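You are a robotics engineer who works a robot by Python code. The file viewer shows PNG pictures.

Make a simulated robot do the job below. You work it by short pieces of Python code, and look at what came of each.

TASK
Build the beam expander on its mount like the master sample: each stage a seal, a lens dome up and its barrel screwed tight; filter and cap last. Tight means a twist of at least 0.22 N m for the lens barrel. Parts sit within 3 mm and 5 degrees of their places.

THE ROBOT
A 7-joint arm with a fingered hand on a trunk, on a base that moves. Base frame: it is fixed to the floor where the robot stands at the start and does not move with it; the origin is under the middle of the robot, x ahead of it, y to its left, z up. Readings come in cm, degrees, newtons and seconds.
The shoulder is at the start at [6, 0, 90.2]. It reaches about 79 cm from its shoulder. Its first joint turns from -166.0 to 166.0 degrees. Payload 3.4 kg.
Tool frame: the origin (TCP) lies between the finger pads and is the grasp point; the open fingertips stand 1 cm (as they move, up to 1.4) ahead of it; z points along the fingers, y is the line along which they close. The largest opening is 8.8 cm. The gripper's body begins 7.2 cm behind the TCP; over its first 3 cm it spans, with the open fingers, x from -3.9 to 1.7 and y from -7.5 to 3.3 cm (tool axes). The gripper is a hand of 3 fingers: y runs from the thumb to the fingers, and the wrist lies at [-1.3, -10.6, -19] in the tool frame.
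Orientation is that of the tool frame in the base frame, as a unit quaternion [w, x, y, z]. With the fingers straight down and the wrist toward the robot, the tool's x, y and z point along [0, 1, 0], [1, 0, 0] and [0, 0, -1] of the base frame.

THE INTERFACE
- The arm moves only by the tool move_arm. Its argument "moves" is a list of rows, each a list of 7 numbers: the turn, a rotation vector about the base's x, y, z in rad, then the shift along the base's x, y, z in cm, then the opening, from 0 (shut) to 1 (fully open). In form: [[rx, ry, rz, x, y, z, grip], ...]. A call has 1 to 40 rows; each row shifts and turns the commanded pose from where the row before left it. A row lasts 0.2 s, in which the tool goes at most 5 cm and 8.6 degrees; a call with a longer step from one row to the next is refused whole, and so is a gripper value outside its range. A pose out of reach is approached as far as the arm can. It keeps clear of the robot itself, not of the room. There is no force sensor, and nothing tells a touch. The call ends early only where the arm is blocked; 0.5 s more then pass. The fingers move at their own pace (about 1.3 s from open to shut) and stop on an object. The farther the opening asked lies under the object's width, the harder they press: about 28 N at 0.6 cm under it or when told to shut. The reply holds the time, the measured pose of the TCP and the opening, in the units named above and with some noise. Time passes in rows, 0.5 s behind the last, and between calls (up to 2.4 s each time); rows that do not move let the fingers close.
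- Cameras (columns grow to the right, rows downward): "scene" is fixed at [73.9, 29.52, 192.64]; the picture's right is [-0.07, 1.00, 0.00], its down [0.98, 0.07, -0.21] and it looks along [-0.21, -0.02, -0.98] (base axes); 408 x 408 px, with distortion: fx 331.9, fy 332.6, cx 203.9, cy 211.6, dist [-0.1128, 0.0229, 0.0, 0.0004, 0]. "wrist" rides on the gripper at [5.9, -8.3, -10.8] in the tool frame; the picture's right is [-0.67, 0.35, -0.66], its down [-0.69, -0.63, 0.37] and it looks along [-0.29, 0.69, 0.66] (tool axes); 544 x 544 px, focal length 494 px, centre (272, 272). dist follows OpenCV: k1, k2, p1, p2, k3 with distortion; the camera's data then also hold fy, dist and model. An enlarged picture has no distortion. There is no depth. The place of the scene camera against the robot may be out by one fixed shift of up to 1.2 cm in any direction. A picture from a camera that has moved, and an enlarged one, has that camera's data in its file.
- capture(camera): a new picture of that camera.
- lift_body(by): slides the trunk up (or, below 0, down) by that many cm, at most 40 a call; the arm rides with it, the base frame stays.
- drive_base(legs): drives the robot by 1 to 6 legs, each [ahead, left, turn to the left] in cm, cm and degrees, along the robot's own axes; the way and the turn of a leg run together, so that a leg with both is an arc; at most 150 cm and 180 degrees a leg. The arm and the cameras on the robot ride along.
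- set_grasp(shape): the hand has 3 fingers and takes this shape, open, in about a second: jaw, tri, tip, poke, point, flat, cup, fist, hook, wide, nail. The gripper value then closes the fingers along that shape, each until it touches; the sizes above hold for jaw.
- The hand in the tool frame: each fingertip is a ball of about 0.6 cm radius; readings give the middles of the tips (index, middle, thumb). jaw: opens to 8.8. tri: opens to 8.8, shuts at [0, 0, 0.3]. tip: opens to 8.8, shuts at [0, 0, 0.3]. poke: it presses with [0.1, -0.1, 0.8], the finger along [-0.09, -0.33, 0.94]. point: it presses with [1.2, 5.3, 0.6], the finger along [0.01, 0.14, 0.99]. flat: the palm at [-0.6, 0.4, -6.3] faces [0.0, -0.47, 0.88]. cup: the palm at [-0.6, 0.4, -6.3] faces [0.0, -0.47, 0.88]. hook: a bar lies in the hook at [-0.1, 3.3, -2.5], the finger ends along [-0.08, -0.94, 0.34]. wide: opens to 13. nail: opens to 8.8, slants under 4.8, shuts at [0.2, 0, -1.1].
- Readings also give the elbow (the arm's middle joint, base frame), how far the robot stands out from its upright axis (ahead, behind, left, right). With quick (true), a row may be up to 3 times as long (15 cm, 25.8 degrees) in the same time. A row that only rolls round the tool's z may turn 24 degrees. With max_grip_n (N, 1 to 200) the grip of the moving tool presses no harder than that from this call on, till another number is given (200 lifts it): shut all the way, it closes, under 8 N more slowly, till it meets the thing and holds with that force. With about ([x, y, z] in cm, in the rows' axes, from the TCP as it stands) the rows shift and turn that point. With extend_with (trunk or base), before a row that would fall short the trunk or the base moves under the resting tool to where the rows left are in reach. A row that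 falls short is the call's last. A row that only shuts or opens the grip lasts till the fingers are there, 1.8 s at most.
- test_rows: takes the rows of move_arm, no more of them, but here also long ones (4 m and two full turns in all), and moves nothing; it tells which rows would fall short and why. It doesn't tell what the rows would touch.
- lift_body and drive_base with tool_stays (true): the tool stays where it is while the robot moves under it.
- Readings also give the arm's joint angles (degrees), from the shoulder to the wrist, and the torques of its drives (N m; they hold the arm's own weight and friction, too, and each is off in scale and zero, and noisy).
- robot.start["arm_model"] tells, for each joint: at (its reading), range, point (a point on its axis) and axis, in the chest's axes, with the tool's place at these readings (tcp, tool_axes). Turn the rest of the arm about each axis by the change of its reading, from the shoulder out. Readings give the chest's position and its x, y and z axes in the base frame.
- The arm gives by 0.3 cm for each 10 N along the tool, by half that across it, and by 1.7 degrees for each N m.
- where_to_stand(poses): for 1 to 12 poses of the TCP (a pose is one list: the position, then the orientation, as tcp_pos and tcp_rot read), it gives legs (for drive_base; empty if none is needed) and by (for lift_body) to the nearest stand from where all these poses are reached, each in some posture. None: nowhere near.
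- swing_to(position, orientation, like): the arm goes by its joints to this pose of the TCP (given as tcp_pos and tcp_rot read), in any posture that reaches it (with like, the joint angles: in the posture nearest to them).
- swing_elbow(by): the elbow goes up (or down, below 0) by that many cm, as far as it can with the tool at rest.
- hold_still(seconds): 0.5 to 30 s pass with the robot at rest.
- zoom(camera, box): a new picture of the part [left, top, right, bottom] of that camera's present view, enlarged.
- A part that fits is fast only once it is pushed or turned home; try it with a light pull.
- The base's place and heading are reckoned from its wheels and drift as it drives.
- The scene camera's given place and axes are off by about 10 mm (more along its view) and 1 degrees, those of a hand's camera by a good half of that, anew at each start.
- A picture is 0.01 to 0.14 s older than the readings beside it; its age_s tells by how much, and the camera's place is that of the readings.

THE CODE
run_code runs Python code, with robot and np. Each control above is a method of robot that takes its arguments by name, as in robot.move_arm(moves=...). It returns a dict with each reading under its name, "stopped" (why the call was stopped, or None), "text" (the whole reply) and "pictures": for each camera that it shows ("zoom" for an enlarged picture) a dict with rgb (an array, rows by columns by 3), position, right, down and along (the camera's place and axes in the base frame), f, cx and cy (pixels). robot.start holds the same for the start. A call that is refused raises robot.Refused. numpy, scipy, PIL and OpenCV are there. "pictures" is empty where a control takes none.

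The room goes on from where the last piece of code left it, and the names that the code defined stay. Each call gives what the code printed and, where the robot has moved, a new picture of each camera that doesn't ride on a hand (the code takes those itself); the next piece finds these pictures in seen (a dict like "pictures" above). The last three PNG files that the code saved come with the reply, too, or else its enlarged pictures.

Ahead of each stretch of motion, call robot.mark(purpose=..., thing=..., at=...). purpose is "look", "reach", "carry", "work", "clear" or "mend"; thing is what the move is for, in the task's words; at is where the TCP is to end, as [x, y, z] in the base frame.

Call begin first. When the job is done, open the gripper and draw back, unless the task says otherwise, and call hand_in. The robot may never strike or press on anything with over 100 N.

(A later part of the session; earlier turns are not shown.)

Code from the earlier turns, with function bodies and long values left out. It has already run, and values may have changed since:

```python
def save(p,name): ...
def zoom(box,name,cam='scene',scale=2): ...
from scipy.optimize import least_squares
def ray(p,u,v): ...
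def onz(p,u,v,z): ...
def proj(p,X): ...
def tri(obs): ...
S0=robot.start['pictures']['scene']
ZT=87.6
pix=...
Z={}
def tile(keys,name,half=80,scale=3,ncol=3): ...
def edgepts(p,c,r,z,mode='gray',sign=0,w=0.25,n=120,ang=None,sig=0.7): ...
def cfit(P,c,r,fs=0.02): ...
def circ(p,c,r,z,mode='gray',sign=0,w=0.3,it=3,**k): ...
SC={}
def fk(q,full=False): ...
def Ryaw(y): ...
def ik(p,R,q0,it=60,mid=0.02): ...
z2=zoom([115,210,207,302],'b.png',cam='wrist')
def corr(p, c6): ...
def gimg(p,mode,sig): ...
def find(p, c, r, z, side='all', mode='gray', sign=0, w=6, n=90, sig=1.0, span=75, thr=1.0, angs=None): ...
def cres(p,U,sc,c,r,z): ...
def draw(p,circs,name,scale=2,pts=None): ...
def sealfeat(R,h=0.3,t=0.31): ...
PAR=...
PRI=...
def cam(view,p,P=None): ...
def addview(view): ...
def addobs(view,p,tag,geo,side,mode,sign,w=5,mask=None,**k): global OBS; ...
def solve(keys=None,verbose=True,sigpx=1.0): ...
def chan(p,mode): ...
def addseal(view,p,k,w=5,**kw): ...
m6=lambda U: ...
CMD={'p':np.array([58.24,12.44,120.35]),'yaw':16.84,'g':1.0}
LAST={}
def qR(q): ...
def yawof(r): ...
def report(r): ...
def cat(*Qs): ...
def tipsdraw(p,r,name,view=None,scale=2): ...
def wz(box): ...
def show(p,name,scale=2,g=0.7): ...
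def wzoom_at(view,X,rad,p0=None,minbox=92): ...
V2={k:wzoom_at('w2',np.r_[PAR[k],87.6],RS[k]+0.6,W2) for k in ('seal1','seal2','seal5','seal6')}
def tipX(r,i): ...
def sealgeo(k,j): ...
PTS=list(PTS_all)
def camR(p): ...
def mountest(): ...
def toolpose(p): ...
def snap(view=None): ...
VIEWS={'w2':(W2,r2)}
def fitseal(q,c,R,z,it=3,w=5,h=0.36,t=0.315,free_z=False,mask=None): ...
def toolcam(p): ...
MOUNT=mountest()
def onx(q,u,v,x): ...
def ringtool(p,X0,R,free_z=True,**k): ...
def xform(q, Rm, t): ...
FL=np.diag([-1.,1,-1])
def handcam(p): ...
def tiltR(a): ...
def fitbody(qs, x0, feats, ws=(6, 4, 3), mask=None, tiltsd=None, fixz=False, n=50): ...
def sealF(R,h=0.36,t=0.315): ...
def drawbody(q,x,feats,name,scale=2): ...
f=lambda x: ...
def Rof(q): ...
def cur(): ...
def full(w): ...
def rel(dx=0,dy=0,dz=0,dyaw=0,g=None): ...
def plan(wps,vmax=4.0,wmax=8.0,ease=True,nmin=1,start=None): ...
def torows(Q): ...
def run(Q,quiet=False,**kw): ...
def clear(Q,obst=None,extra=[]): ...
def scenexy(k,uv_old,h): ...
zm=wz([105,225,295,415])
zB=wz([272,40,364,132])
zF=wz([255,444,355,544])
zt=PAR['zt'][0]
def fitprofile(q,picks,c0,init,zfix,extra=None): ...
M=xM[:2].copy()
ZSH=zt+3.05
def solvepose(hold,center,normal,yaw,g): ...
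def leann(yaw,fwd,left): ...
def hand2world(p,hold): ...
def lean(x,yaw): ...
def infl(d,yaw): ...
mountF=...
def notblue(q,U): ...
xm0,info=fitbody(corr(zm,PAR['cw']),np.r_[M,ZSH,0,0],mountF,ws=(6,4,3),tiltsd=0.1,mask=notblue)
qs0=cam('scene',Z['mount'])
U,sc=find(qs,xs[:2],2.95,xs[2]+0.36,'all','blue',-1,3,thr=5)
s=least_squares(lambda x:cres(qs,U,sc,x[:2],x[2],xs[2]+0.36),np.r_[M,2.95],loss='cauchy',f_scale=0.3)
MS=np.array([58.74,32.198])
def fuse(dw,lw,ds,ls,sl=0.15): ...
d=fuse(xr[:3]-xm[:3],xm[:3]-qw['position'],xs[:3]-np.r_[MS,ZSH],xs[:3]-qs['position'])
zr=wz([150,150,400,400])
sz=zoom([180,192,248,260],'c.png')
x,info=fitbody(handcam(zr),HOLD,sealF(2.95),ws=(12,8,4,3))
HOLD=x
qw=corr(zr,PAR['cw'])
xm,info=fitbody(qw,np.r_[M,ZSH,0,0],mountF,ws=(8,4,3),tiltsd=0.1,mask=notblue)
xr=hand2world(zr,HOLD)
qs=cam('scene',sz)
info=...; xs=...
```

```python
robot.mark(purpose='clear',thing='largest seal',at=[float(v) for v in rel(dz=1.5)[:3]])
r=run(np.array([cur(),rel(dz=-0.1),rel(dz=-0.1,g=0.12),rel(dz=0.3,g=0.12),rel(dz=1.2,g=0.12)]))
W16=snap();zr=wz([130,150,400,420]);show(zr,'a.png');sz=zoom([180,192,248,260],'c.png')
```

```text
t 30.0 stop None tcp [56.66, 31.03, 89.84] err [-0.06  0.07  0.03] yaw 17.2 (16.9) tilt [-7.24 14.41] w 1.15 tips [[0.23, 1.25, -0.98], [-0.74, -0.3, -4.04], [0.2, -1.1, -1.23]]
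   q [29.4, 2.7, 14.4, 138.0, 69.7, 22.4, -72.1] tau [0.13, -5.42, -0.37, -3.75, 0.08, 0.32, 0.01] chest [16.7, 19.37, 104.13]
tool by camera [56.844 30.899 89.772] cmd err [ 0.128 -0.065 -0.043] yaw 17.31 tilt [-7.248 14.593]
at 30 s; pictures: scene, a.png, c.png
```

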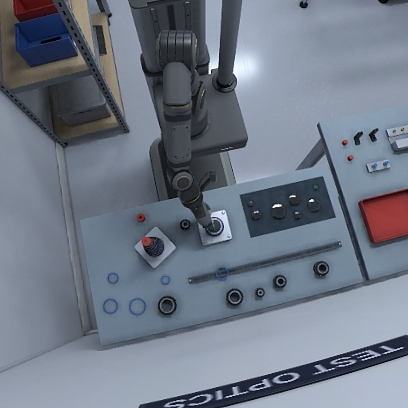

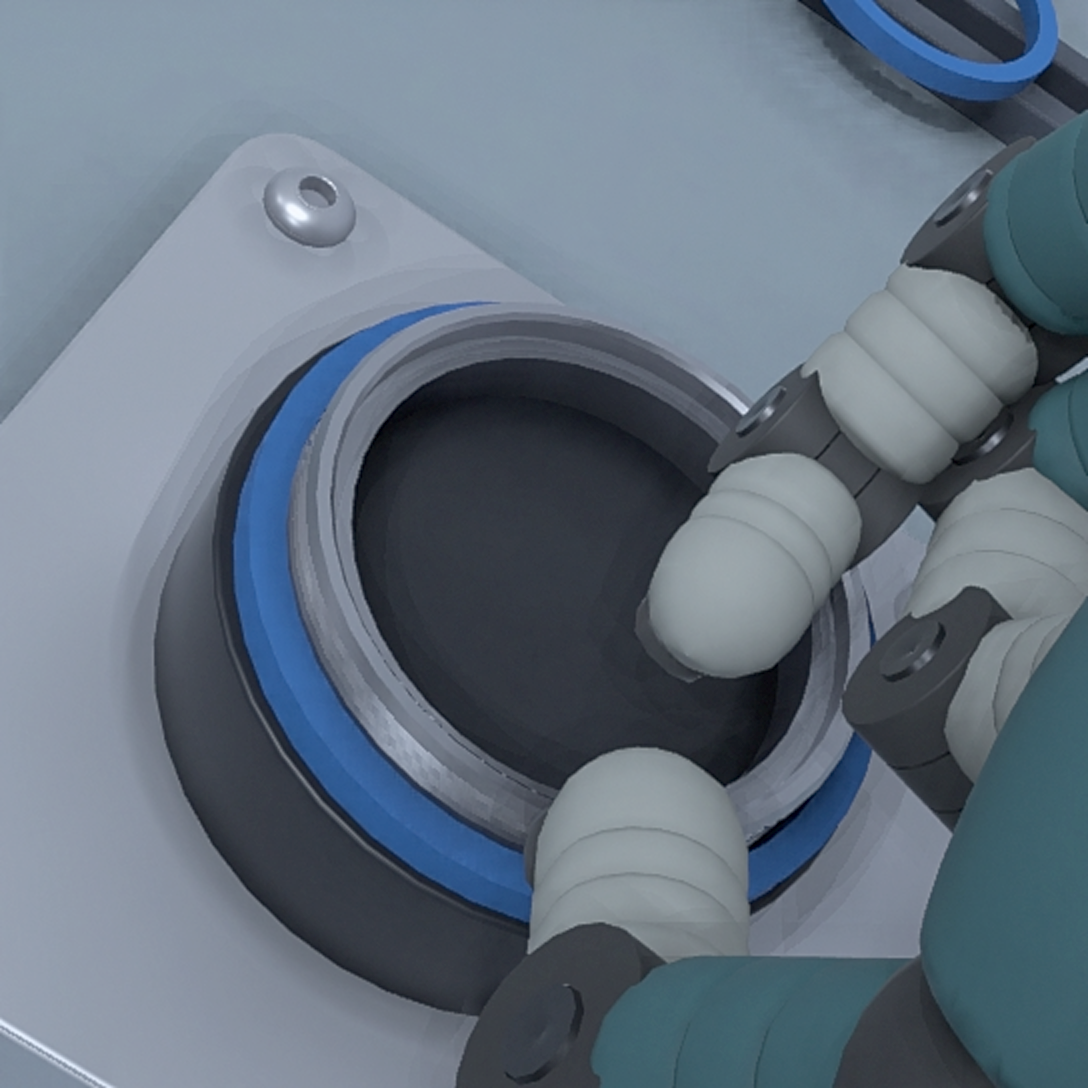

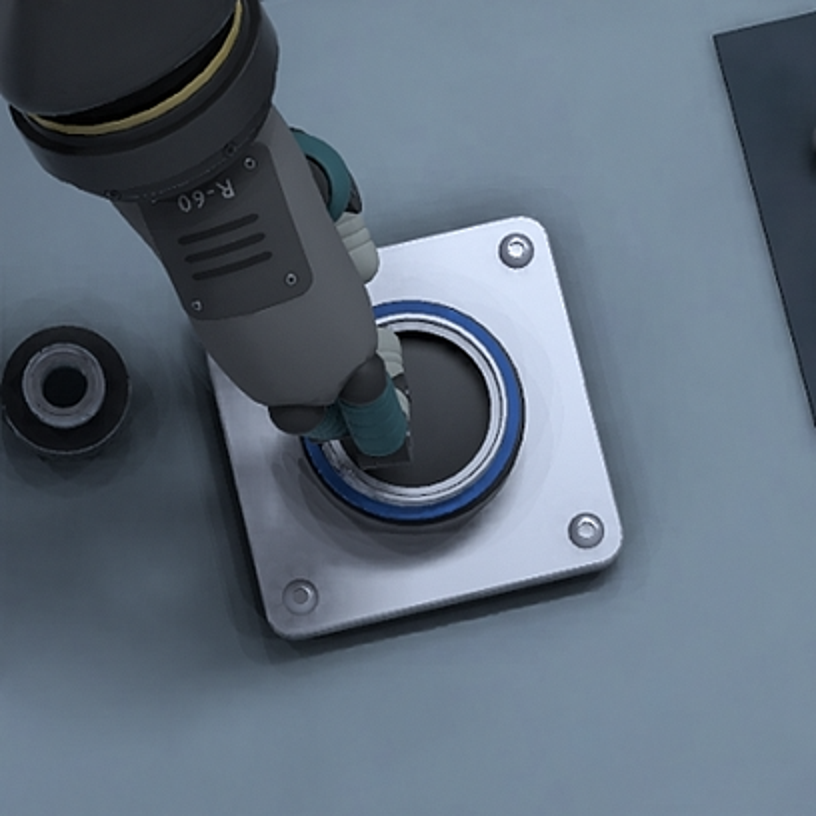

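```python
qw=corr(zr,PAR['cw'])
xs1,info=fitbody(qw,np.r_[M+0.1,ZSH-0.1,0,0],[(2.95,0.36,'all','blue',-1,4,dict(angs=np.r_[np.linspace(70,130,20),-np.linspace(70,125,20)])),(2.95,0,'near','nblue',-1,4),(2.635,0.36,'near','blue',1,4)],ws=(10,6,3),tiltsd=0.1);print(xs1,info)
def refit(q,c,zb,feats,w=(6,3),mask=None,fixc=False,prior=0.05):
    feats=[list(f) for f in feats];c=np.array(c[:2],float);f0=np.array([f[:2] for f in feats]).ravel()
    for ww in w:
        E=[]
        for f in feats:
            U,sc=find(q,c,f[0],zb+f[1],f[2],f[3],f[4],ww,n=60,thr=f[5],**(f[6] if len(f)>6 else {}))
            if mask is not None and len(U): m=mask(q,U);U,sc=U[m],sc[m]
            E.append((U,sc))
        fun=lambda x:np.r_[np.concatenate([cres(q,U,sc,x[:2],x[2+2*i],zb+x[3+2*i]) for i,(U,sc) in enumerate(E)]),(x[2:]-f0)/prior*0.5,(x[:2]-c)*(300 if fixc else 0)]
        s=least_squares(fun,np.r_[c,np.array([f[:2] for f in feats]).ravel()],loss='cauchy',f_scale=0.5);c=s.x[:2]
        for i,f in enumerate(feats):f[0],f[1]=round(float(s.x[2+2*i]),3),round(float(s.x[3+2*i]),3)
    print('c',c,[(f[0],f[1],len(e[0])) for f,e in zip(feats,E)])
    return c,[tuple(f) for f in feats]
mF=[(3.09,-1.78,'near','log',1,2),(3.086,0,'all','log',1,2,dict(angs=np.r_[np.linspace(75,115,20),-np.linspace(75,115,20)])),(2.134,0.604,'far','log',1,2,dict(span=110)),(2.375,0.82,'far','log',1,1),(2.56,0.81,'far','log',0,1)]
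c,mF=refit(qw,xs1[:2],xs1[2],mF,mask=notblue,prior=0.02)
draw(qw,[(c,f[0],xs1[2]+f[1]) for f in mF],'a.png')
LN=['lensc','lensf','lensd','lensb','lense','lensa'];LR={k:2.3-0.3*i for i,k in enumerate(LN)}
for k in LN: print(k,scenexy(k,np.r_[SC[k][:2],ZT+0.5],0.6))
```

```text
[59.034 32.172 88.16   0.001 -0.   ] {'n': 96, 'inl': 69, 'med': 0.42}
c [59.074 32.211] [(3.09, -1.786, 46), (3.073, -0.012, 9), (2.132, 0.6, 49), (2.37, 0.838, 36), (2.447, 0.857, 24)]
lensc [51.57  53.228 85.791]
lensf [48.873 65.142 85.791]
lensd [47.61  58.294 85.791]
lensb [53.828 45.699 85.791]
lense [52.866 59.537 85.791]
lensa [49.566 43.784 85.791]
at 30 s; pictures: a.png
```

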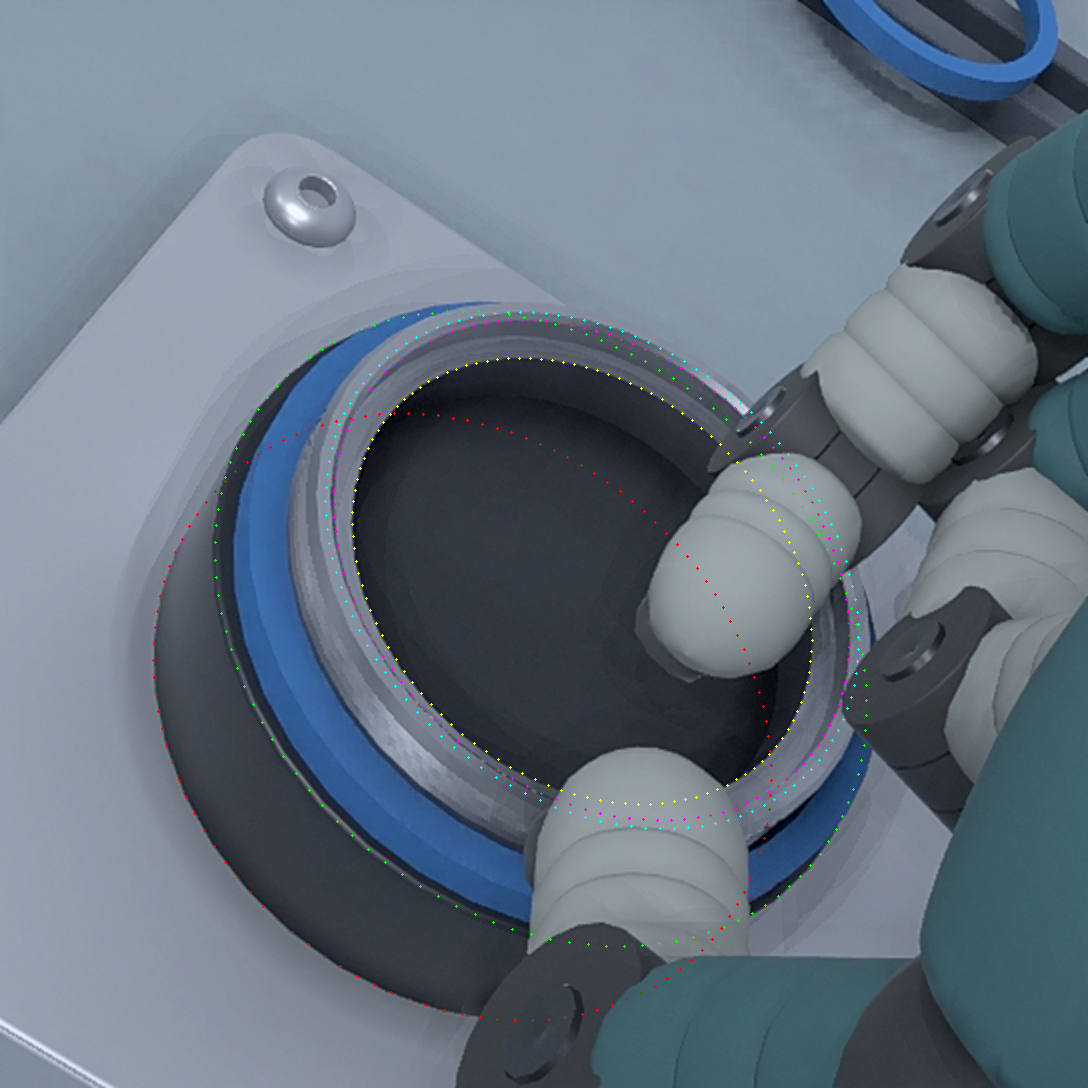

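```python
LP={k:scenexy(k,np.r_[SC[k][:2],ZT+0.5],0.6)[:2] for k in LN}
L=LP['lensc'];yaw=25
g=np.r_[L,0]-Ryaw(yaw)@[-0.2,0,0]
robot.mark(purpose='reach',thing='largest lens',at=[float(g[0]),float(g[1]),86.4])
Q=plan([(56,35,94,18,0.4,10,5),(52.5,47,95,23,0.9,1,0.5),(g[0],g[1],92.5,yaw,1.0)]);print(len(Q),robot.test_rows(moves=torows(Q))['text'])
r=run(Q,max_grip_n=200)
def shape(s):
    r=robot.set_grasp(shape=s);CMD['g']=1.0;LAST.clear();LAST.update(r);report(r);return r
r=shape('jaw')
W17=snap('w17');show(W17,'a.png')
zl=wzoom_at('w17',np.r_[L,85.8],2.8,W17);show(zl,'b.png')
```

```text
9 every row is in reach
fingertips at the last pose, as now bent (base frame): [[52.4, 54.2, 93.5], [51.5, 52.7, 96.5], [50.3, 53.1, 93.7]]
t 32.1 stop None tcp [51.47, 53.45, 92.28] err [-0.02  0.04 -0.22] yaw 25.1 (25.0) tilt [ 0.19 -0.12] w 8.39 tips [[-0.02, 4.79, 0.31], [-0.74, -0.3, -4.04], [0.09, -4.98, 0.22]]
   q [84.3, -20.9, 115.0, 121.6, 5.3, 15.8, 25.0] tau [0.74, 5.58, -2.41, -3.72, -0.16, -0.39, -0.01] chest [16.68, 19.43, 104.16]
t 33.0 stop None tcp [51.54, 53.36, 92.29] err [ 0.05 -0.05 -0.21] yaw 25.2 (25.0) tilt [ 0.25 -0.03] w 7.85 tips [[0.54, 4.86, 0.26], [-0.83, 4.31, 0.43], [0.04, -4.94, 0.09]]
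   q [84.3, -20.7, 114.9, 121.7, 5.2, 15.7, 24.8] tau [0.39, 5.45, -2.32, -3.98, -0.09, -0.32, -0.01] chest [16.68, 19.43, 104.16]
tool by camera [51.513 53.353 92.274] cmd err [ 0.028 -0.056 -0.226] yaw 25.18 tilt [0.197 0.112]
at 34 s; pictures: scene, a.png, b.png
```

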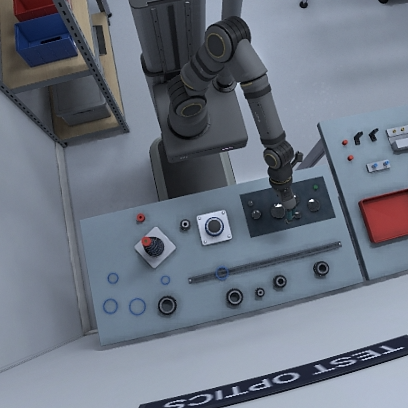

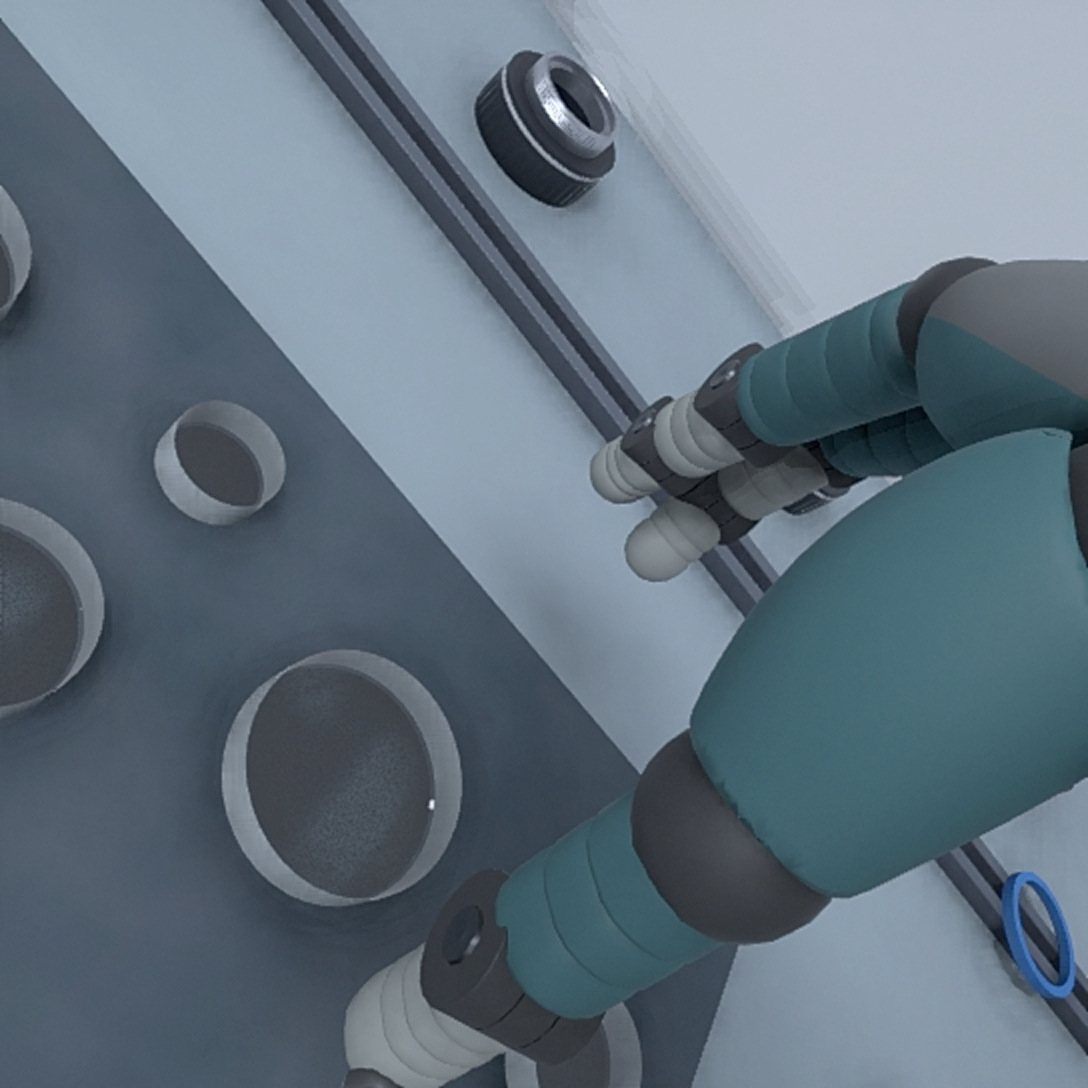

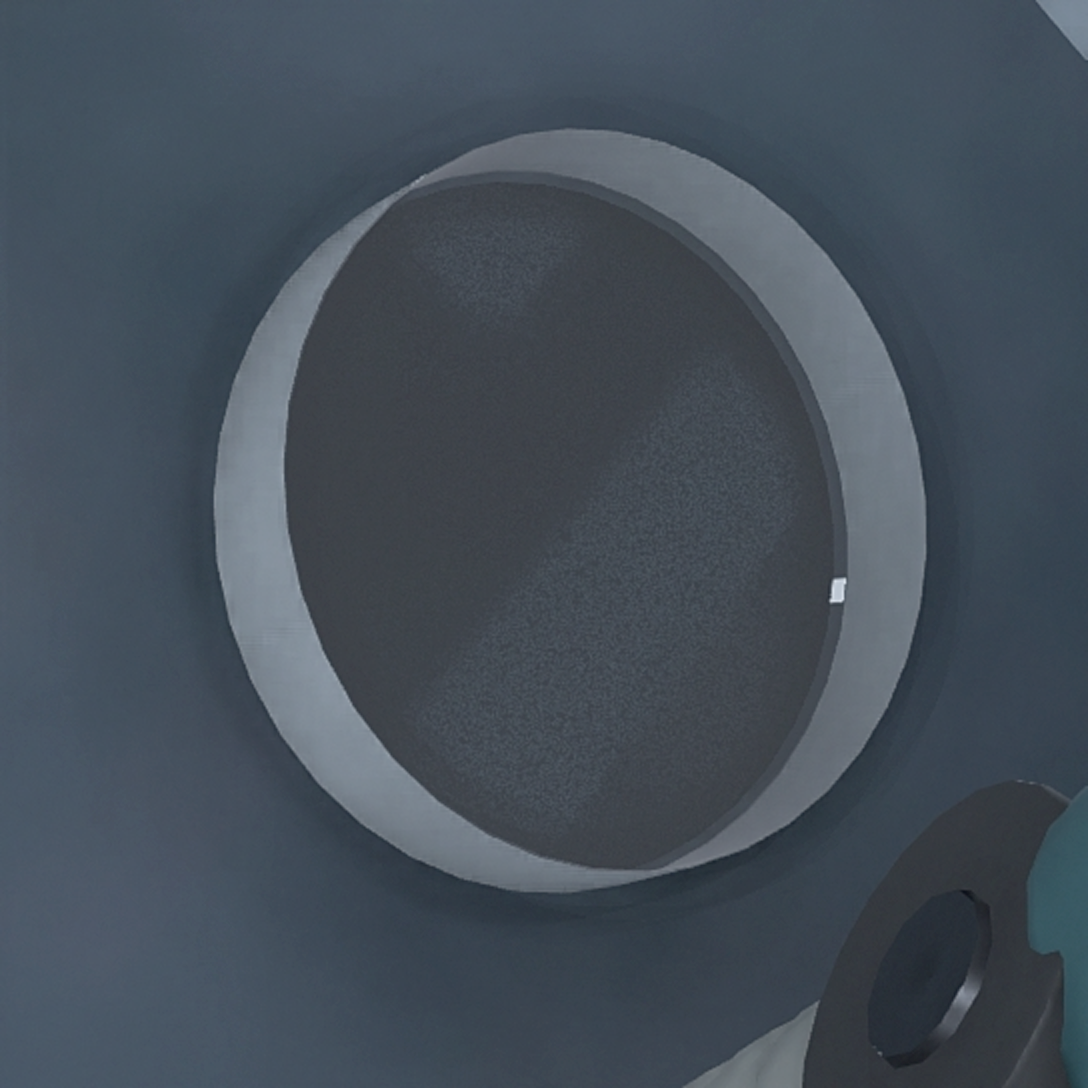

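```python
PAR['lensR']=np.array([2.3]);PAR['lensz']=np.array([0.15,0.95]);PAR['lensdz']=np.zeros(6);PRI['lensdz']=(np.zeros(6),np.full(6,0.3))
for k in LN: PAR[k]=LP[k].copy()
def lensgeo(k,top):
    i=LN.index(k)
    return lambda P:(P[k],P['lensR'][0]-0.3*i,P['zt'][0]+P['lensz'][top])
del PAR['lensdz'];del PRI['lensdz']
def addlens(view,p,k,w=5,**kw):
    if view=='scene': F=[('a',1,'far','gray',-1),('b',0,'near','gray',-1)]
    else: F=[('a',1,'far','gray',-1),('b',0,'near','gray',-1),('c',1,'near','gray',1)]
    return [addobs(view,p,(k,t),lensgeo(k,top),s,m,sg,w,n=30,thr=1.2,span=65,**kw) for t,top,s,m,sg in F]
V17={'lensc':zl,'lense':wz([62,185,158,281]),'lensd':wz([0,240,130,370]),'lensb':wz([240,452,332,544])}
zE=wz([228,18,320,110]);z4b=wz([452,420,544,512])
q=cam('w17',W17)
print(onz(q,171,389,zt+0.55),onz(q,110,231,zt+0.55),LP['lensc'],LP['lense'])
draw(cam('w17',W17),[lensgeo(k,t)(PAR) for k in ('lensc','lense','lensd','lensb') for t in (0,1)]+[sealgeo('seal4',0)(PAR)],'a.png')
draw(cam('scene',Z['lensc']),[lensgeo(k,t)(PAR) for k in ('lensc','lense','lensd','lensb') for t in (0,1)],'b.png',scale=3)
```

```text
[51.88  53.3   85.741] [52.722 59.959 85.741] [51.57  53.228] [52.866 59.537]
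at 36 s; pictures: a.png, b.png
```

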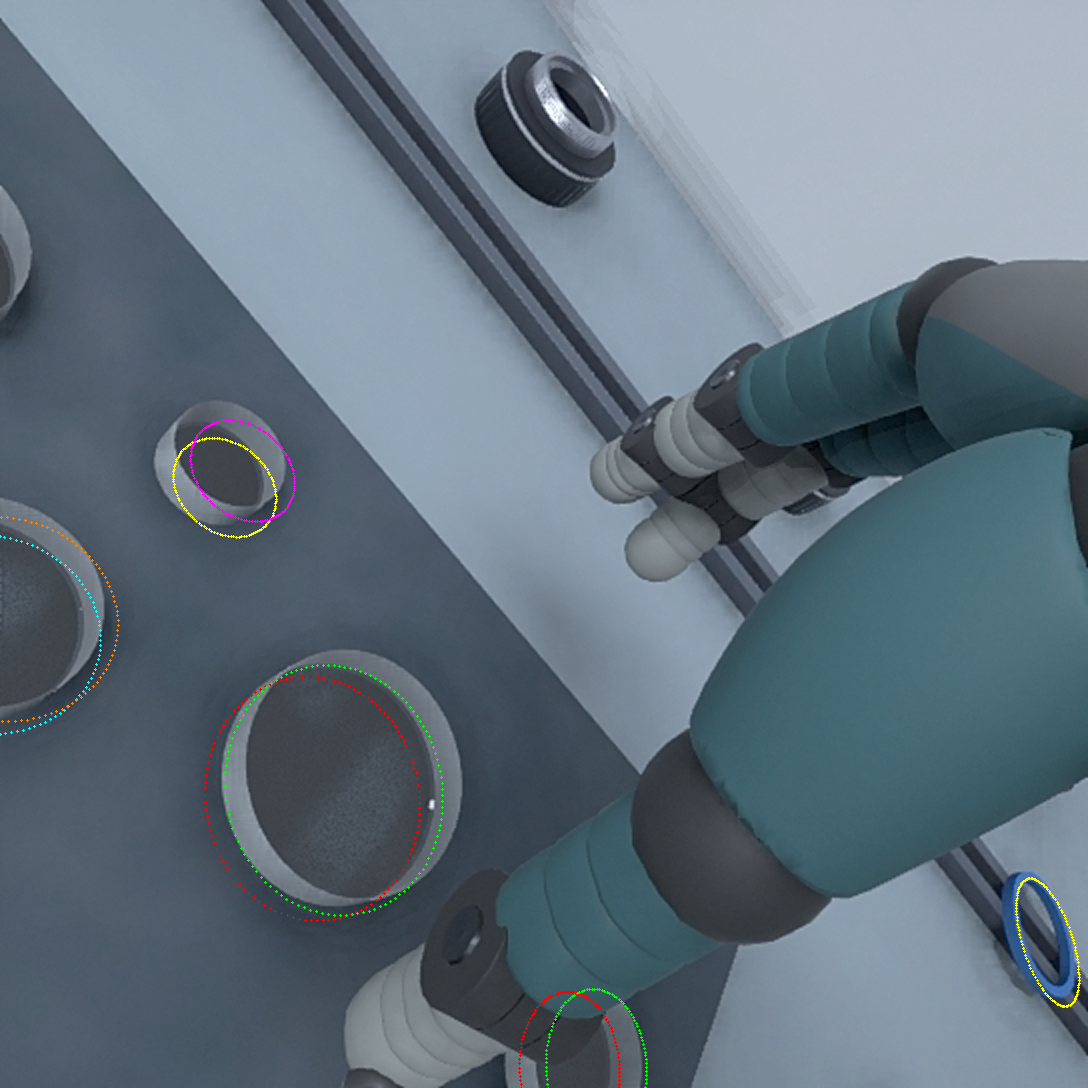

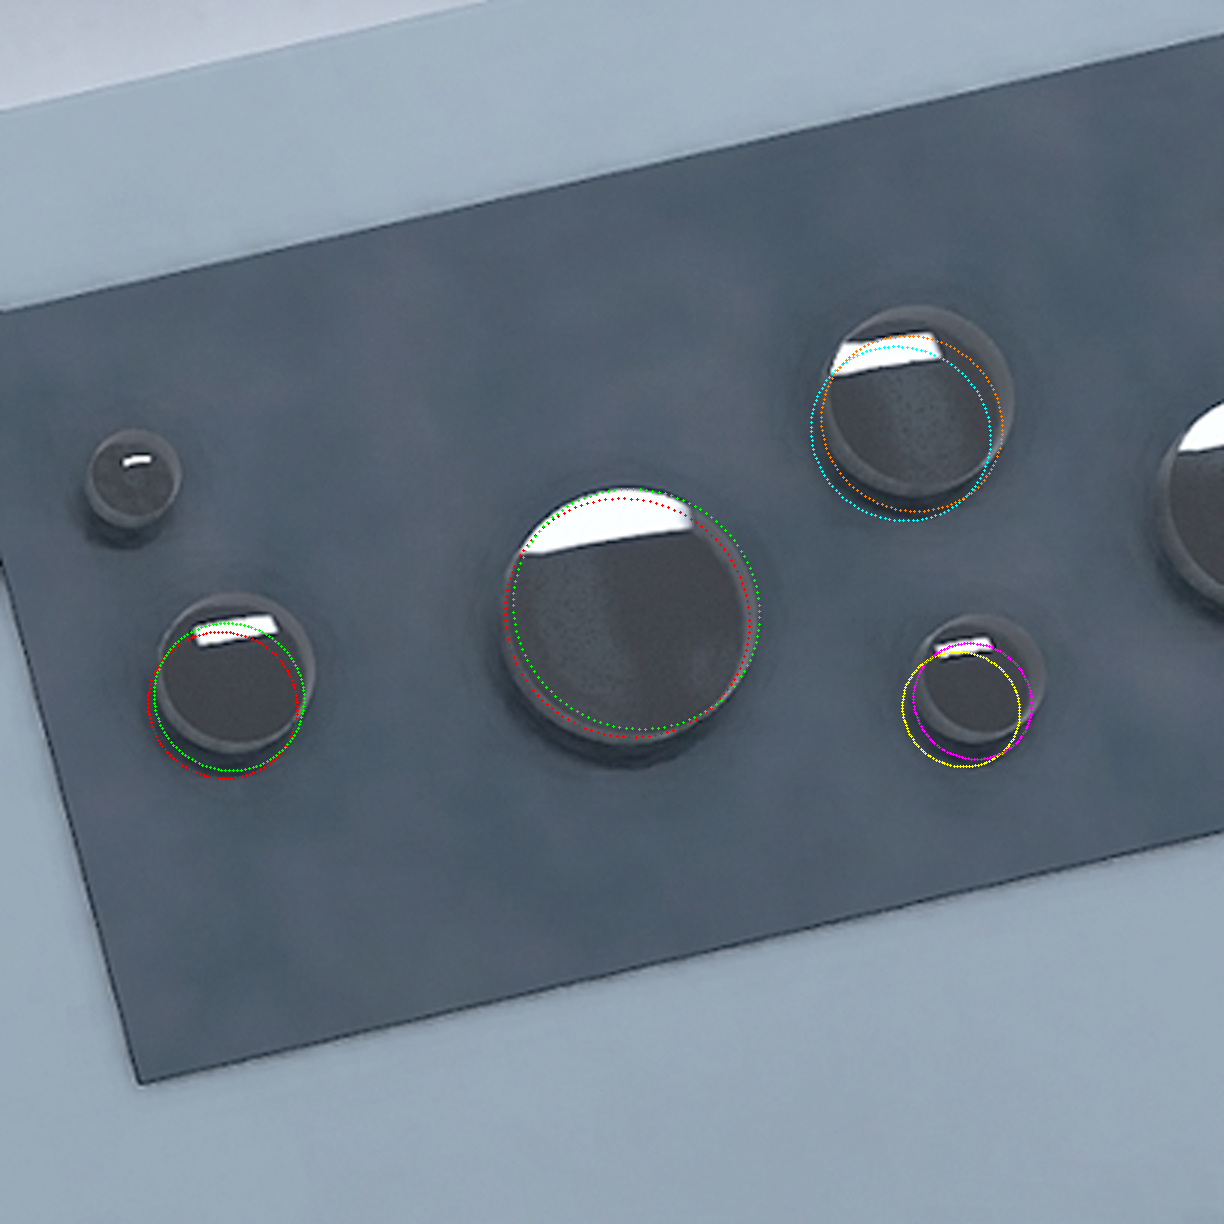

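```python
tp=dict(lensc=(243,217),lensf=(243,212),lensd=(240,205),lensb=(229,209),lense=(238,217),lensa=(222,216))
for k,(a,b) in tp.items():
    c=proj(Z[k],onz(S0,*pix[k],ZT)).astype(int)
    PAR[k]=onz(cam('scene',Z[k]),c[0]-55+a/4,c[1]-55+b/4,zt+0.6)[:2]
BN=['barA','barB','barE','barD','barF','barC']
old=dict(barA=(81.586,19.032),barB=(77.634,39.149),barE=(67.217,65.862),barD=(72.027,52.853),barF=(56.515,22.38),barC=(75.765,46.831))
for k in BN: PAR[k]=scenexy(k,np.r_[old[k],ZT+3],2.55)[:2]
PAR['mount']=np.array([58.75,32.22]);PAR['mz']=np.array([3.05])
PAR['bar']=np.array([2.94,1.73, 2.26,2.56, 1.83,2.33]);PRI['bar']=(PAR['bar'].copy(),np.full(6,0.05))
PAR['mnt']=np.array([3.09,-1.78,3.08,2.134,0.6]);PRI['mnt']=(PAR['mnt'].copy(),np.full(5,0.03))
def bargeo(k,t):
    i=BN.index(k)
    def g(P):
        b=P['bar'];r,h=dict(bot=(b[0],0),sh=(b[0],b[1]),topo=(b[2],b[3]),ledge=(b[4],b[5]))[t]
        return P[k],r-0.3*i,P['zt'][0]+h
    return g
def mgeo(t):
    def g(P):
        b=P['mnt'];r,h=dict(bot=(b[0],b[1]),sh=(b[2],0),ledge=(b[3],b[4]))[t]
        return P['mount'],r,P['zt'][0]+P['mz'][0]+h
    return g
SIDE=lambda a,b,n=12:np.r_[np.linspace(a,b,n),-np.linspace(a,b,n)]
def addbar(view,p,k,w=5,**kw):
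    if view=='scene': F=[('sh','far','gray',1,{})]+([('topo','far','gray',-1,{}),('ledge','far','gray',1,{})] if k!='barC' else [])
    else: F=[('bot','near','log',1,{}),('sh','all','log',1,dict(angs=SIDE(85,120)))]
    return [addobs(view,p,(k,t),bargeo(k,t),s,m,sg,w,n=30,thr=2,**e,**kw) for t,s,m,sg,e in F]
def addmount(view,p,w=5,**kw):
    if view=='scene': F=[('sh','far','gray',1,dict(span=100)),('ledge','all','gray',1,{})]
    else: F=[('bot','near','log',1,{}),('sh','all','log',1,dict(angs=SIDE(75,115))),('ledge','far','log',1,dict(span=100))]
    return [addobs(view,p,('mount',t),mgeo(t),s,m,sg,w,n=40,thr=2,**e,**kw) for t,s,m,sg,e in F]
for k in LN: addlens('scene',Z[k],k,w=3)
for k in BN: addbar('scene',Z[k],k,w=3)
addmount('scene',Z['mount'],w=3)
addview('w16');VIEWS['w16']=(W16,None);z16=zr
n0=len(PTS)
PTS+=[('w17',W17,lambda P:np.r_[P['lensc'],P['zt'][0]+P['lensz'].mean()],np.array([171,389.]),0.3),('w17',W17,lambda P:np.r_[P['lense'],P['zt'][0]+P['lensz'].mean()],np.array([110,231.3]),0.3)]
solve(['lensz','v_w17']+LN+BN+['mount'],verbose=False);PTS=PTS[:n0]
for it in range(2):
    w=12 if it==0 else 4
    for k in ('lensc','lense','lensd'): addlens('w17',V17[k],k,w=w)
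    addbar('w17',zE,'barE',w=w+4);addseal('w17',z4b,'seal4',w=w+4)
    addbar('w13',zB,'barB',w=w);addbar('w13',zF,'barF',w=w+4);addmount('w13',zm,w=w);addmount('w16',z16,w=w);addbar('w1',z2,'barA',w=w);addbar('w2',V2['barA'],'barA',w=w)
    solve(verbose=it==1)
```

```text
cw [-0.006  0.009  0.013 -0.54   0.565  0.534] +- [0.001 0.001 0.001 0.048 0.053 0.15 ]
cs [-0.004 -0.004  0.006  0.991  2.355 -1.691] +- [0.002 0.001 0.001 0.142 0.26  0.103]
zt [85.025] +- [0.108]
sealh [0.373] +- [0.003]
sealT [0.313] +- [0.002]
seal1 [70.035 -0.051] +- [0.114 0.049]
seal2 [86.224  9.431] +- [0.118 0.053]
seal3 [86.859  0.693] +- [0.117 0.054]
seal4 [73.573 35.749] +- [0.122 0.052]
seal5 [77.918  0.542] +- [0.115 0.05 ]
seal6 [77.157 17.706] +- [0.117 0.05 ]
railh [0.815] +- [0.009]
v_w1 [ 0.001  0.     0.001 -0.001 -0.035 -0.016] +- [0.001 0.001 0.001 0.037 0.041 0.028]
scap [ 66.941  13.499 103.081] +- [0.122 0.054 0.128]
v_w2 [ 0.     0.001  0.001  0.008  0.035 -0.012] +- [0.001 0.001 0.001 0.026 0.028 0.025]
sealRs [2.951 2.651 2.349 2.049 1.752 1.451] +- [0.003 0.002 0.003 0.002 0.002 0.002]
v_w3 [-0.     0.    -0.     0.012 -0.039  0.07 ] +- [0.001 0.001 0.001 0.027 0.028 0.028]
v_w4 [ 0. -0. -0.  0. -0.  0.] +- [0.002 0.002 0.002 0.05  0.05  0.05 ]
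v_w5 [-0.001 -0.    -0.    -0.04   0.024  0.023] +- [0.001 0.001 0.001 0.026 0.027 0.029]
v_w6 [-0. -0.  0. -0.  0. -0.] +- [0.002 0.002 0.002 0.05  0.05  0.05 ]
v_w13 [-0.     0.     0.     0.056  0.047  0.035] +- [0.001 0.001 0.001 0.03  0.03  0.026]
v_w17 [-0.     0.001 -0.001  0.036 -0.016  0.003] +- [0.001 0.001 0.001 0.035 0.038 0.036]
lensR [2.344] +- [0.002]
lensz [0.265 1.182] +- [0.021 0.021]
lensc [52.142 53.281] +- [0.124 0.058]
lensf [49.127 65.344] +- [0.131 0.067]
lensd [47.573 58.639] +- [0.126 0.062]
lensb [53.719 45.971] +- [0.122 0.057]
lense [52.85  59.874] +- [0.128 0.06 ]
lensa [50.079 43.901] +- [0.121 0.058]
barA [84.91  19.172] +- [0.119 0.053]
barB [80.868 40.153] +- [0.125 0.055]
barE [70.176 67.894] +- [0.135 0.062]
barD [75.109 54.389] +- [0.13  0.057]
barF [58.842 22.828] +- [0.115 0.05 ]
barC [78.957 48.122] +- [0.129 0.057]
mount [59.06  32.288] +- [0.118 0.051]
mz [2.955] +- [0.023]
bar [2.945 1.77  2.288 2.57  1.821 2.373] +- [0.003 0.007 0.009 0.042 0.009 0.042]
mnt [ 3.095 -1.765  3.082  2.14   0.627] +- [0.008 0.018 0.007 0.005 0.015]
v_w16 [ 0.    -0.002  0.    -0.08  -0.006 -0.094] +- [0.002 0.002 0.002 0.038 0.033 0.029]
med res 0.2228643439489123 [('w2', ('seal1', 3), 0.6), ('w2', ('seal2', 3), 0.6), ('w2', ('seal5', 3), 1.0), ('w2', ('seal6', 1), 0.8), ('w2', ('seal6', 3), 1.0), ('w3', ('seal1', 3), 0.8), ('w3', ('seal2', 1), 0.7), ('w5', ('seal1', 3), 0.7), ('w5', ('seal2', 1), 0.9), ('w13', ('seal4', 1), 3.2), ('w13', ('seal4', 3), 0.6), ('w17', ('lensd', 'c'), -0.7), ('w17', ('seal4', 1), 2.7)]
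at 36 s; pictures: none, as the robot has not moved
```

```python
zt=PAR['zt'][0];M=PAR['mount'].copy();ZSH=zt+PAR['mz'][0]
# mat's far edge, from both cameras
qs=cam('scene',Z['lensc']);q=cam('w17',W17)
g17=gimg(W17,'gray',0.7);pts=[]
for v in range(40,370,20):
    u0=int((v-9)*319/377);j=np.gradient(g17[v,u0-8:u0+9]);jj=j.argmax();pts.append((u0-8+jj+0.5+(j[jj+1]-j[jj-1])/(2*(2*j[jj]-j[jj+1]-j[jj-1])),v+0.5))
pts=np.array(pts)
for h in (0,0.1,0.2,0.3):
    A=onz(qs,143/3,1083/3,zt+h)[:2];B=onz(qs,1223/3,830/3,zt+h)[:2];n=np.array([(B-A)[1],-(B-A)[0]]);n/=np.linalg.norm(n)
    print(h,((onz(q,pts[:,0],pts[:,1],zt+h)[:,:2]-A)@n).mean())
def lensF(R): return [(R,0.98,'far','gray',-1,1.2,dict(span=65)),(R,0.06,'near','gray',-1,1.2,dict(span=65)),(R,0.98,'near','gray',1,1.2,dict(span=65))]
t,R=toolpose(W17)
g=np.r_[PAR['lensc'],0]-Ryaw(25)@[-0.2,-0.05,0];print(g)
r=run(plan([(g[0]-0.1,g[1],89.5,25,0.72),(g[0]-0.1,g[1],86.62,25,0.68)],vmax=2))
W18=snap('w18');tipsdraw(W18,r,'a.png')
def world2hand(p,x):
    Rs,t,_=MOUNT;Rt=camR(p)@Rs.T;tt=p['position']-Rt@t
    c=FL@Rt.T@(x[:3]-tt);n=FL@Rt.T@tiltR(x[3:])@[0,0,1.]
    a=np.cross([0,0,1.],n);return np.r_[c,a[:2]]
zl=wzoom_at('w18',np.r_[PAR['lensc'],85.7],2.8,W18)
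xl,info=fitbody(corr(zl,PAR['cw']),np.r_[PAR['lensc'],zt+0.2,0,0],lensF(2.344),ws=(12,6,3),tiltsd=0.1);print(xl,info,'hand',world2hand(zl,xl))
```

```text
0 0.18957014156282578
0.1 0.08442787303230362
0.2 -0.020714395498230988
0.3 -0.12585666402875853
[52.103 53.483  0.   ]
t 39.3 stop None tcp [52.03, 53.58, 86.38] err [ 0.03  0.1  -0.24] yaw 25.2 (25.0) tilt [ 0.25 -0.03] w 5.99 tips [[0.59, 3.52, 0.31], [-0.87, 3.65, 0.26], [0.03, -3.6, 0.32]]
   q [99.7, -27.4, 131.3, 122.5, 12.0, 6.0, 21.0] tau [0.84, 6.91, -2.16, -3.09, -0.02, -0.41, -0.02] chest [16.69, 19.43, 104.16]
tool by camera [52.033 53.493 86.442] cmd err [ 0.03   0.01  -0.178] yaw 25.25 tilt [0.137 0.014]
[52.189 53.262 85.153  0.    -0.   ] {'n': 118, 'inl': 117, 'med': 0.12} hand [ 0.273  0.041 -1.294 -0.002  0.001]
at 39 s; pictures: scene, a.png
```

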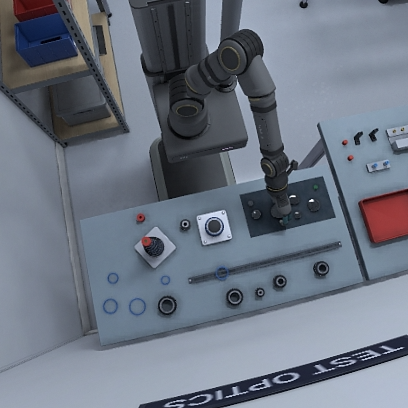

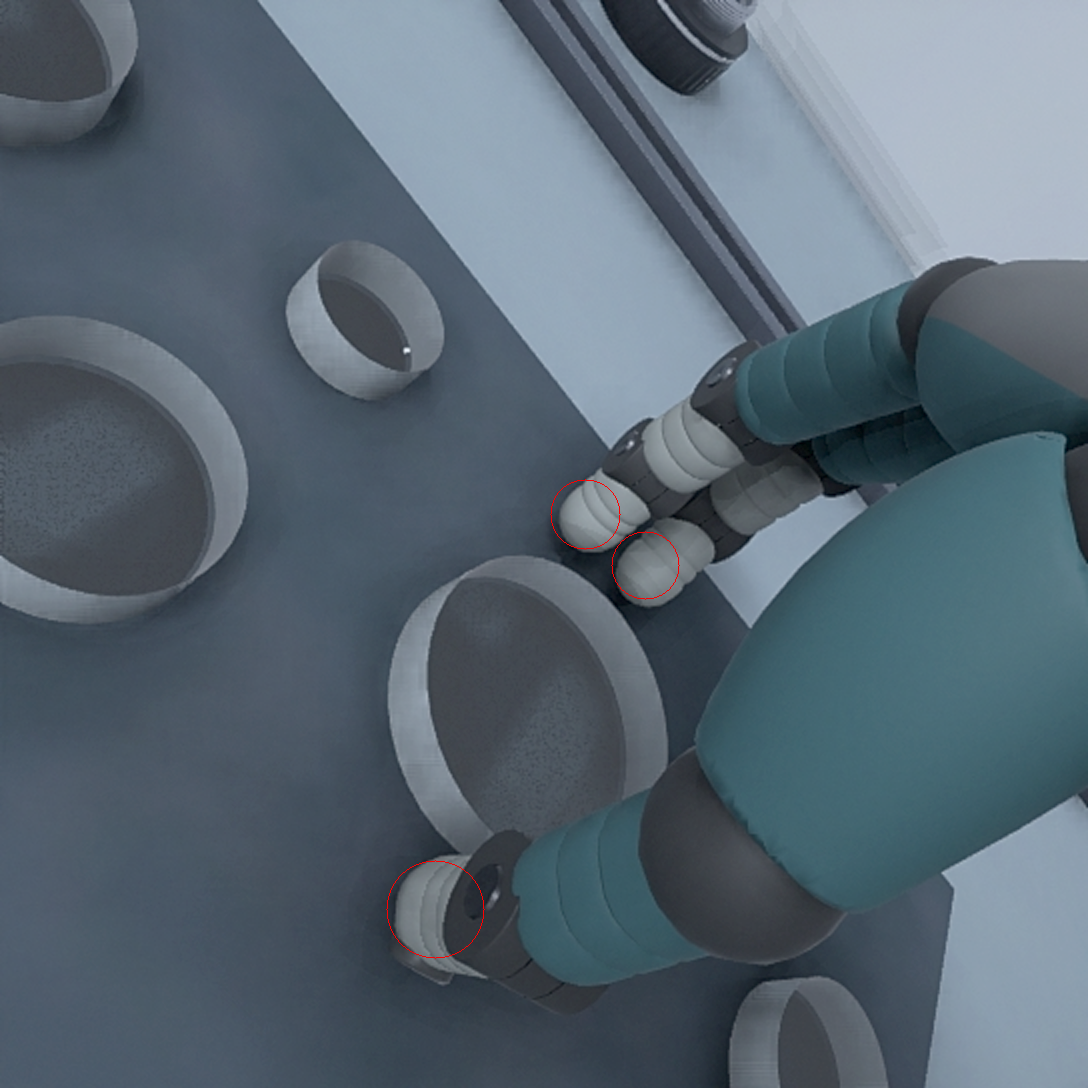

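```python
d=Ryaw(25)@FL@[0.06,0.05,0]
r=run(np.array([cur(),rel(d[0],d[1],-0.16),rel(d[0],d[1],-0.16),rel(d[0],d[1],-0.16,g=0)]),max_grip_n=8)
W19=snap();zl=wz([180,255,360,435])
xl,info=fitbody(corr(zl,PAR['cw']),xl,lensF(2.344),ws=(12,6,3),tiltsd=0.3);H0=world2hand(zl,xl);print(xl,info,'hand',H0)
robot.mark(purpose='carry',thing='largest lens',at=[float(M[0]),float(M[1]),89.8])
r=run(plan([rel(dz=3)],vmax=1.2))
W20=snap();zl=wz([180,255,360,435]);show(zl,'a.png')
x,info=fitbody(handcam(zl),H0,lensF(2.344),ws=(12,6,3));print(x[:3],np.degrees(x[3:]),info);HOLD=x
```

```text
t 41.2 stop None tcp [51.96, 53.45, 86.35] err [-0.11 -0.   -0.11] yaw 25.2 (25.0) tilt [ 0.25 -0.03] w 4.09 tips [[0.51, 2.57, 0.29], [-0.92, 2.6, 0.23], [0.03, -2.82, 0.3]]
   q [100.3, -27.5, 131.8, 122.5, 12.1, 5.8, 20.8] tau [0.63, 7.39, -2.21, -3.56, -0.07, -0.38, 0.0] chest [16.69, 19.43, 104.16]
tool by camera [51.999 53.574 86.322] cmd err [-0.075  0.124 -0.138] yaw 25.19 tilt [0.141 0.05 ]
[52.068 53.406 85.171  0.002 -0.003] {'n': 88, 'inl': 87, 'med': 0.19} hand [ 0.185 -0.015 -1.155  0.002  0.001]
t 42.7 stop None tcp [52.01, 53.51, 89.49] err [-0.06  0.06  0.03] yaw 25.2 (25.0) tilt [0.22 0.13] w 4.0 tips [[0.51, 2.57, 0.29], [-0.92, 2.6, 0.23], [0.03, -2.78, 0.19]]
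   q [93.4, -24.0, 123.9, 121.9, 9.9, 10.9, 21.4] tau [0.38, 6.83, -2.41, -3.49, -0.15, -0.29, 0.05] chest [16.69, 19.43, 104.16]
tool by camera [52.134 53.426 89.506] cmd err [ 0.061 -0.024  0.046] yaw 25.20 tilt [ 0.152 -0.066]
[ 0.222 -0.011 -1.145] [-0.184  0.215] {'n': 84, 'inl': 84, 'med': 0.21}
at 43 s; pictures: scene, a.png
```

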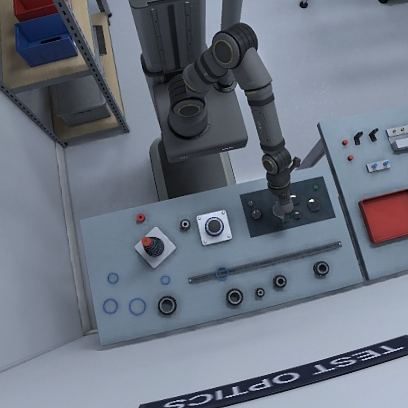

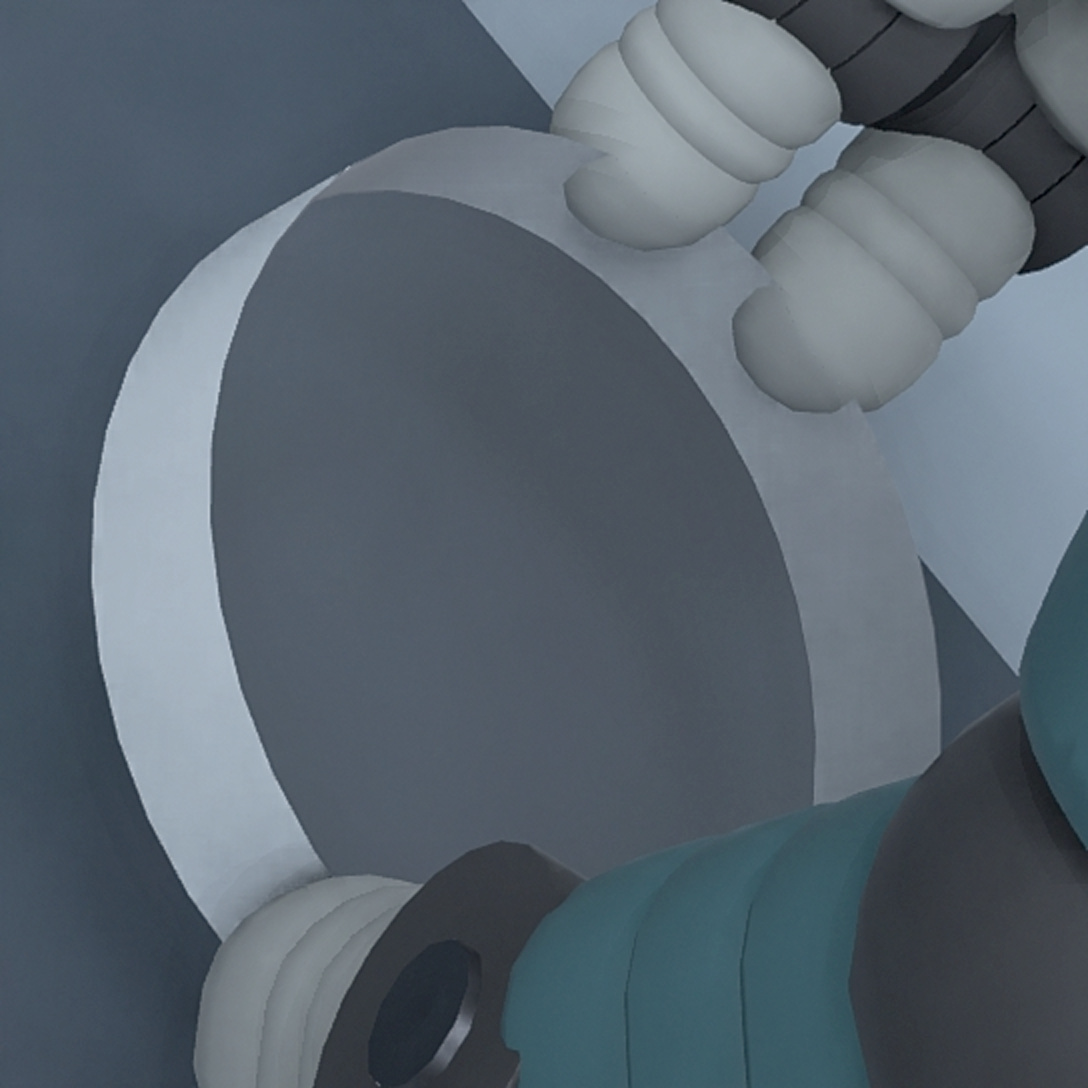

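```python
yaw=17
qh=solvepose(HOLD*[1,1,1,0,0],np.r_[M,ZSH+0.84+0.6],np.array([0,0,1.]),yaw,0);print(qh)
Q=plan([(53.5,48,92.5,23,0),(qh[0]-0.5,qh[1]+2,93,18,0),qh],vmax=3.5);print(len(Q),robot.test_rows(moves=torows(Q))['text'])
r=run(Q)
W21=snap('w21');zl=wz([140,240,380,480]);show(zl,'a.png');sz=zoom([180,192,248,260],'c.png')
x,info=fitbody(handcam(zl),HOLD,lensF(2.344),ws=(6,3));print(x[:3],np.degrees(x[3:]),info);HOLD=x
```

```text
[59.006 32.503 90.566 17.     0.     0.     0.   ]
9 every row is in reach
fingertips at the last pose, as now bent (base frame): [[61.3, 33.8, 90.3], [61.7, 32.4, 90.3], [56.3, 31.7, 90.4]]
t 45.0 stop None tcp [59.07, 32.41, 90.45] err [ 0.06 -0.09 -0.12] yaw 17.0 (17.0) tilt [ 0.02 -0.16] w 4.0 tips [[0.51, 2.57, 0.29], [-1.01, 2.61, 0.31], [0.04, -2.7, 0.25]]
   q [52.5, 3.4, 50.9, 135.5, -10.8, 5.5, 7.6] tau [0.03, -3.78, -0.33, -4.2, -0.09, -0.26, 0.0] chest [16.7, 19.38, 104.16]
tool by camera [59.109 32.411 90.33 ] cmd err [ 0.103 -0.092 -0.236] yaw 16.98 tilt [-0.027 -0.036]
[ 0.222  0.004 -1.124] [-0.079  0.536] {'n': 74, 'inl': 70, 'med': 0.19}
at 45 s; pictures: scene, a.png, c.png
```

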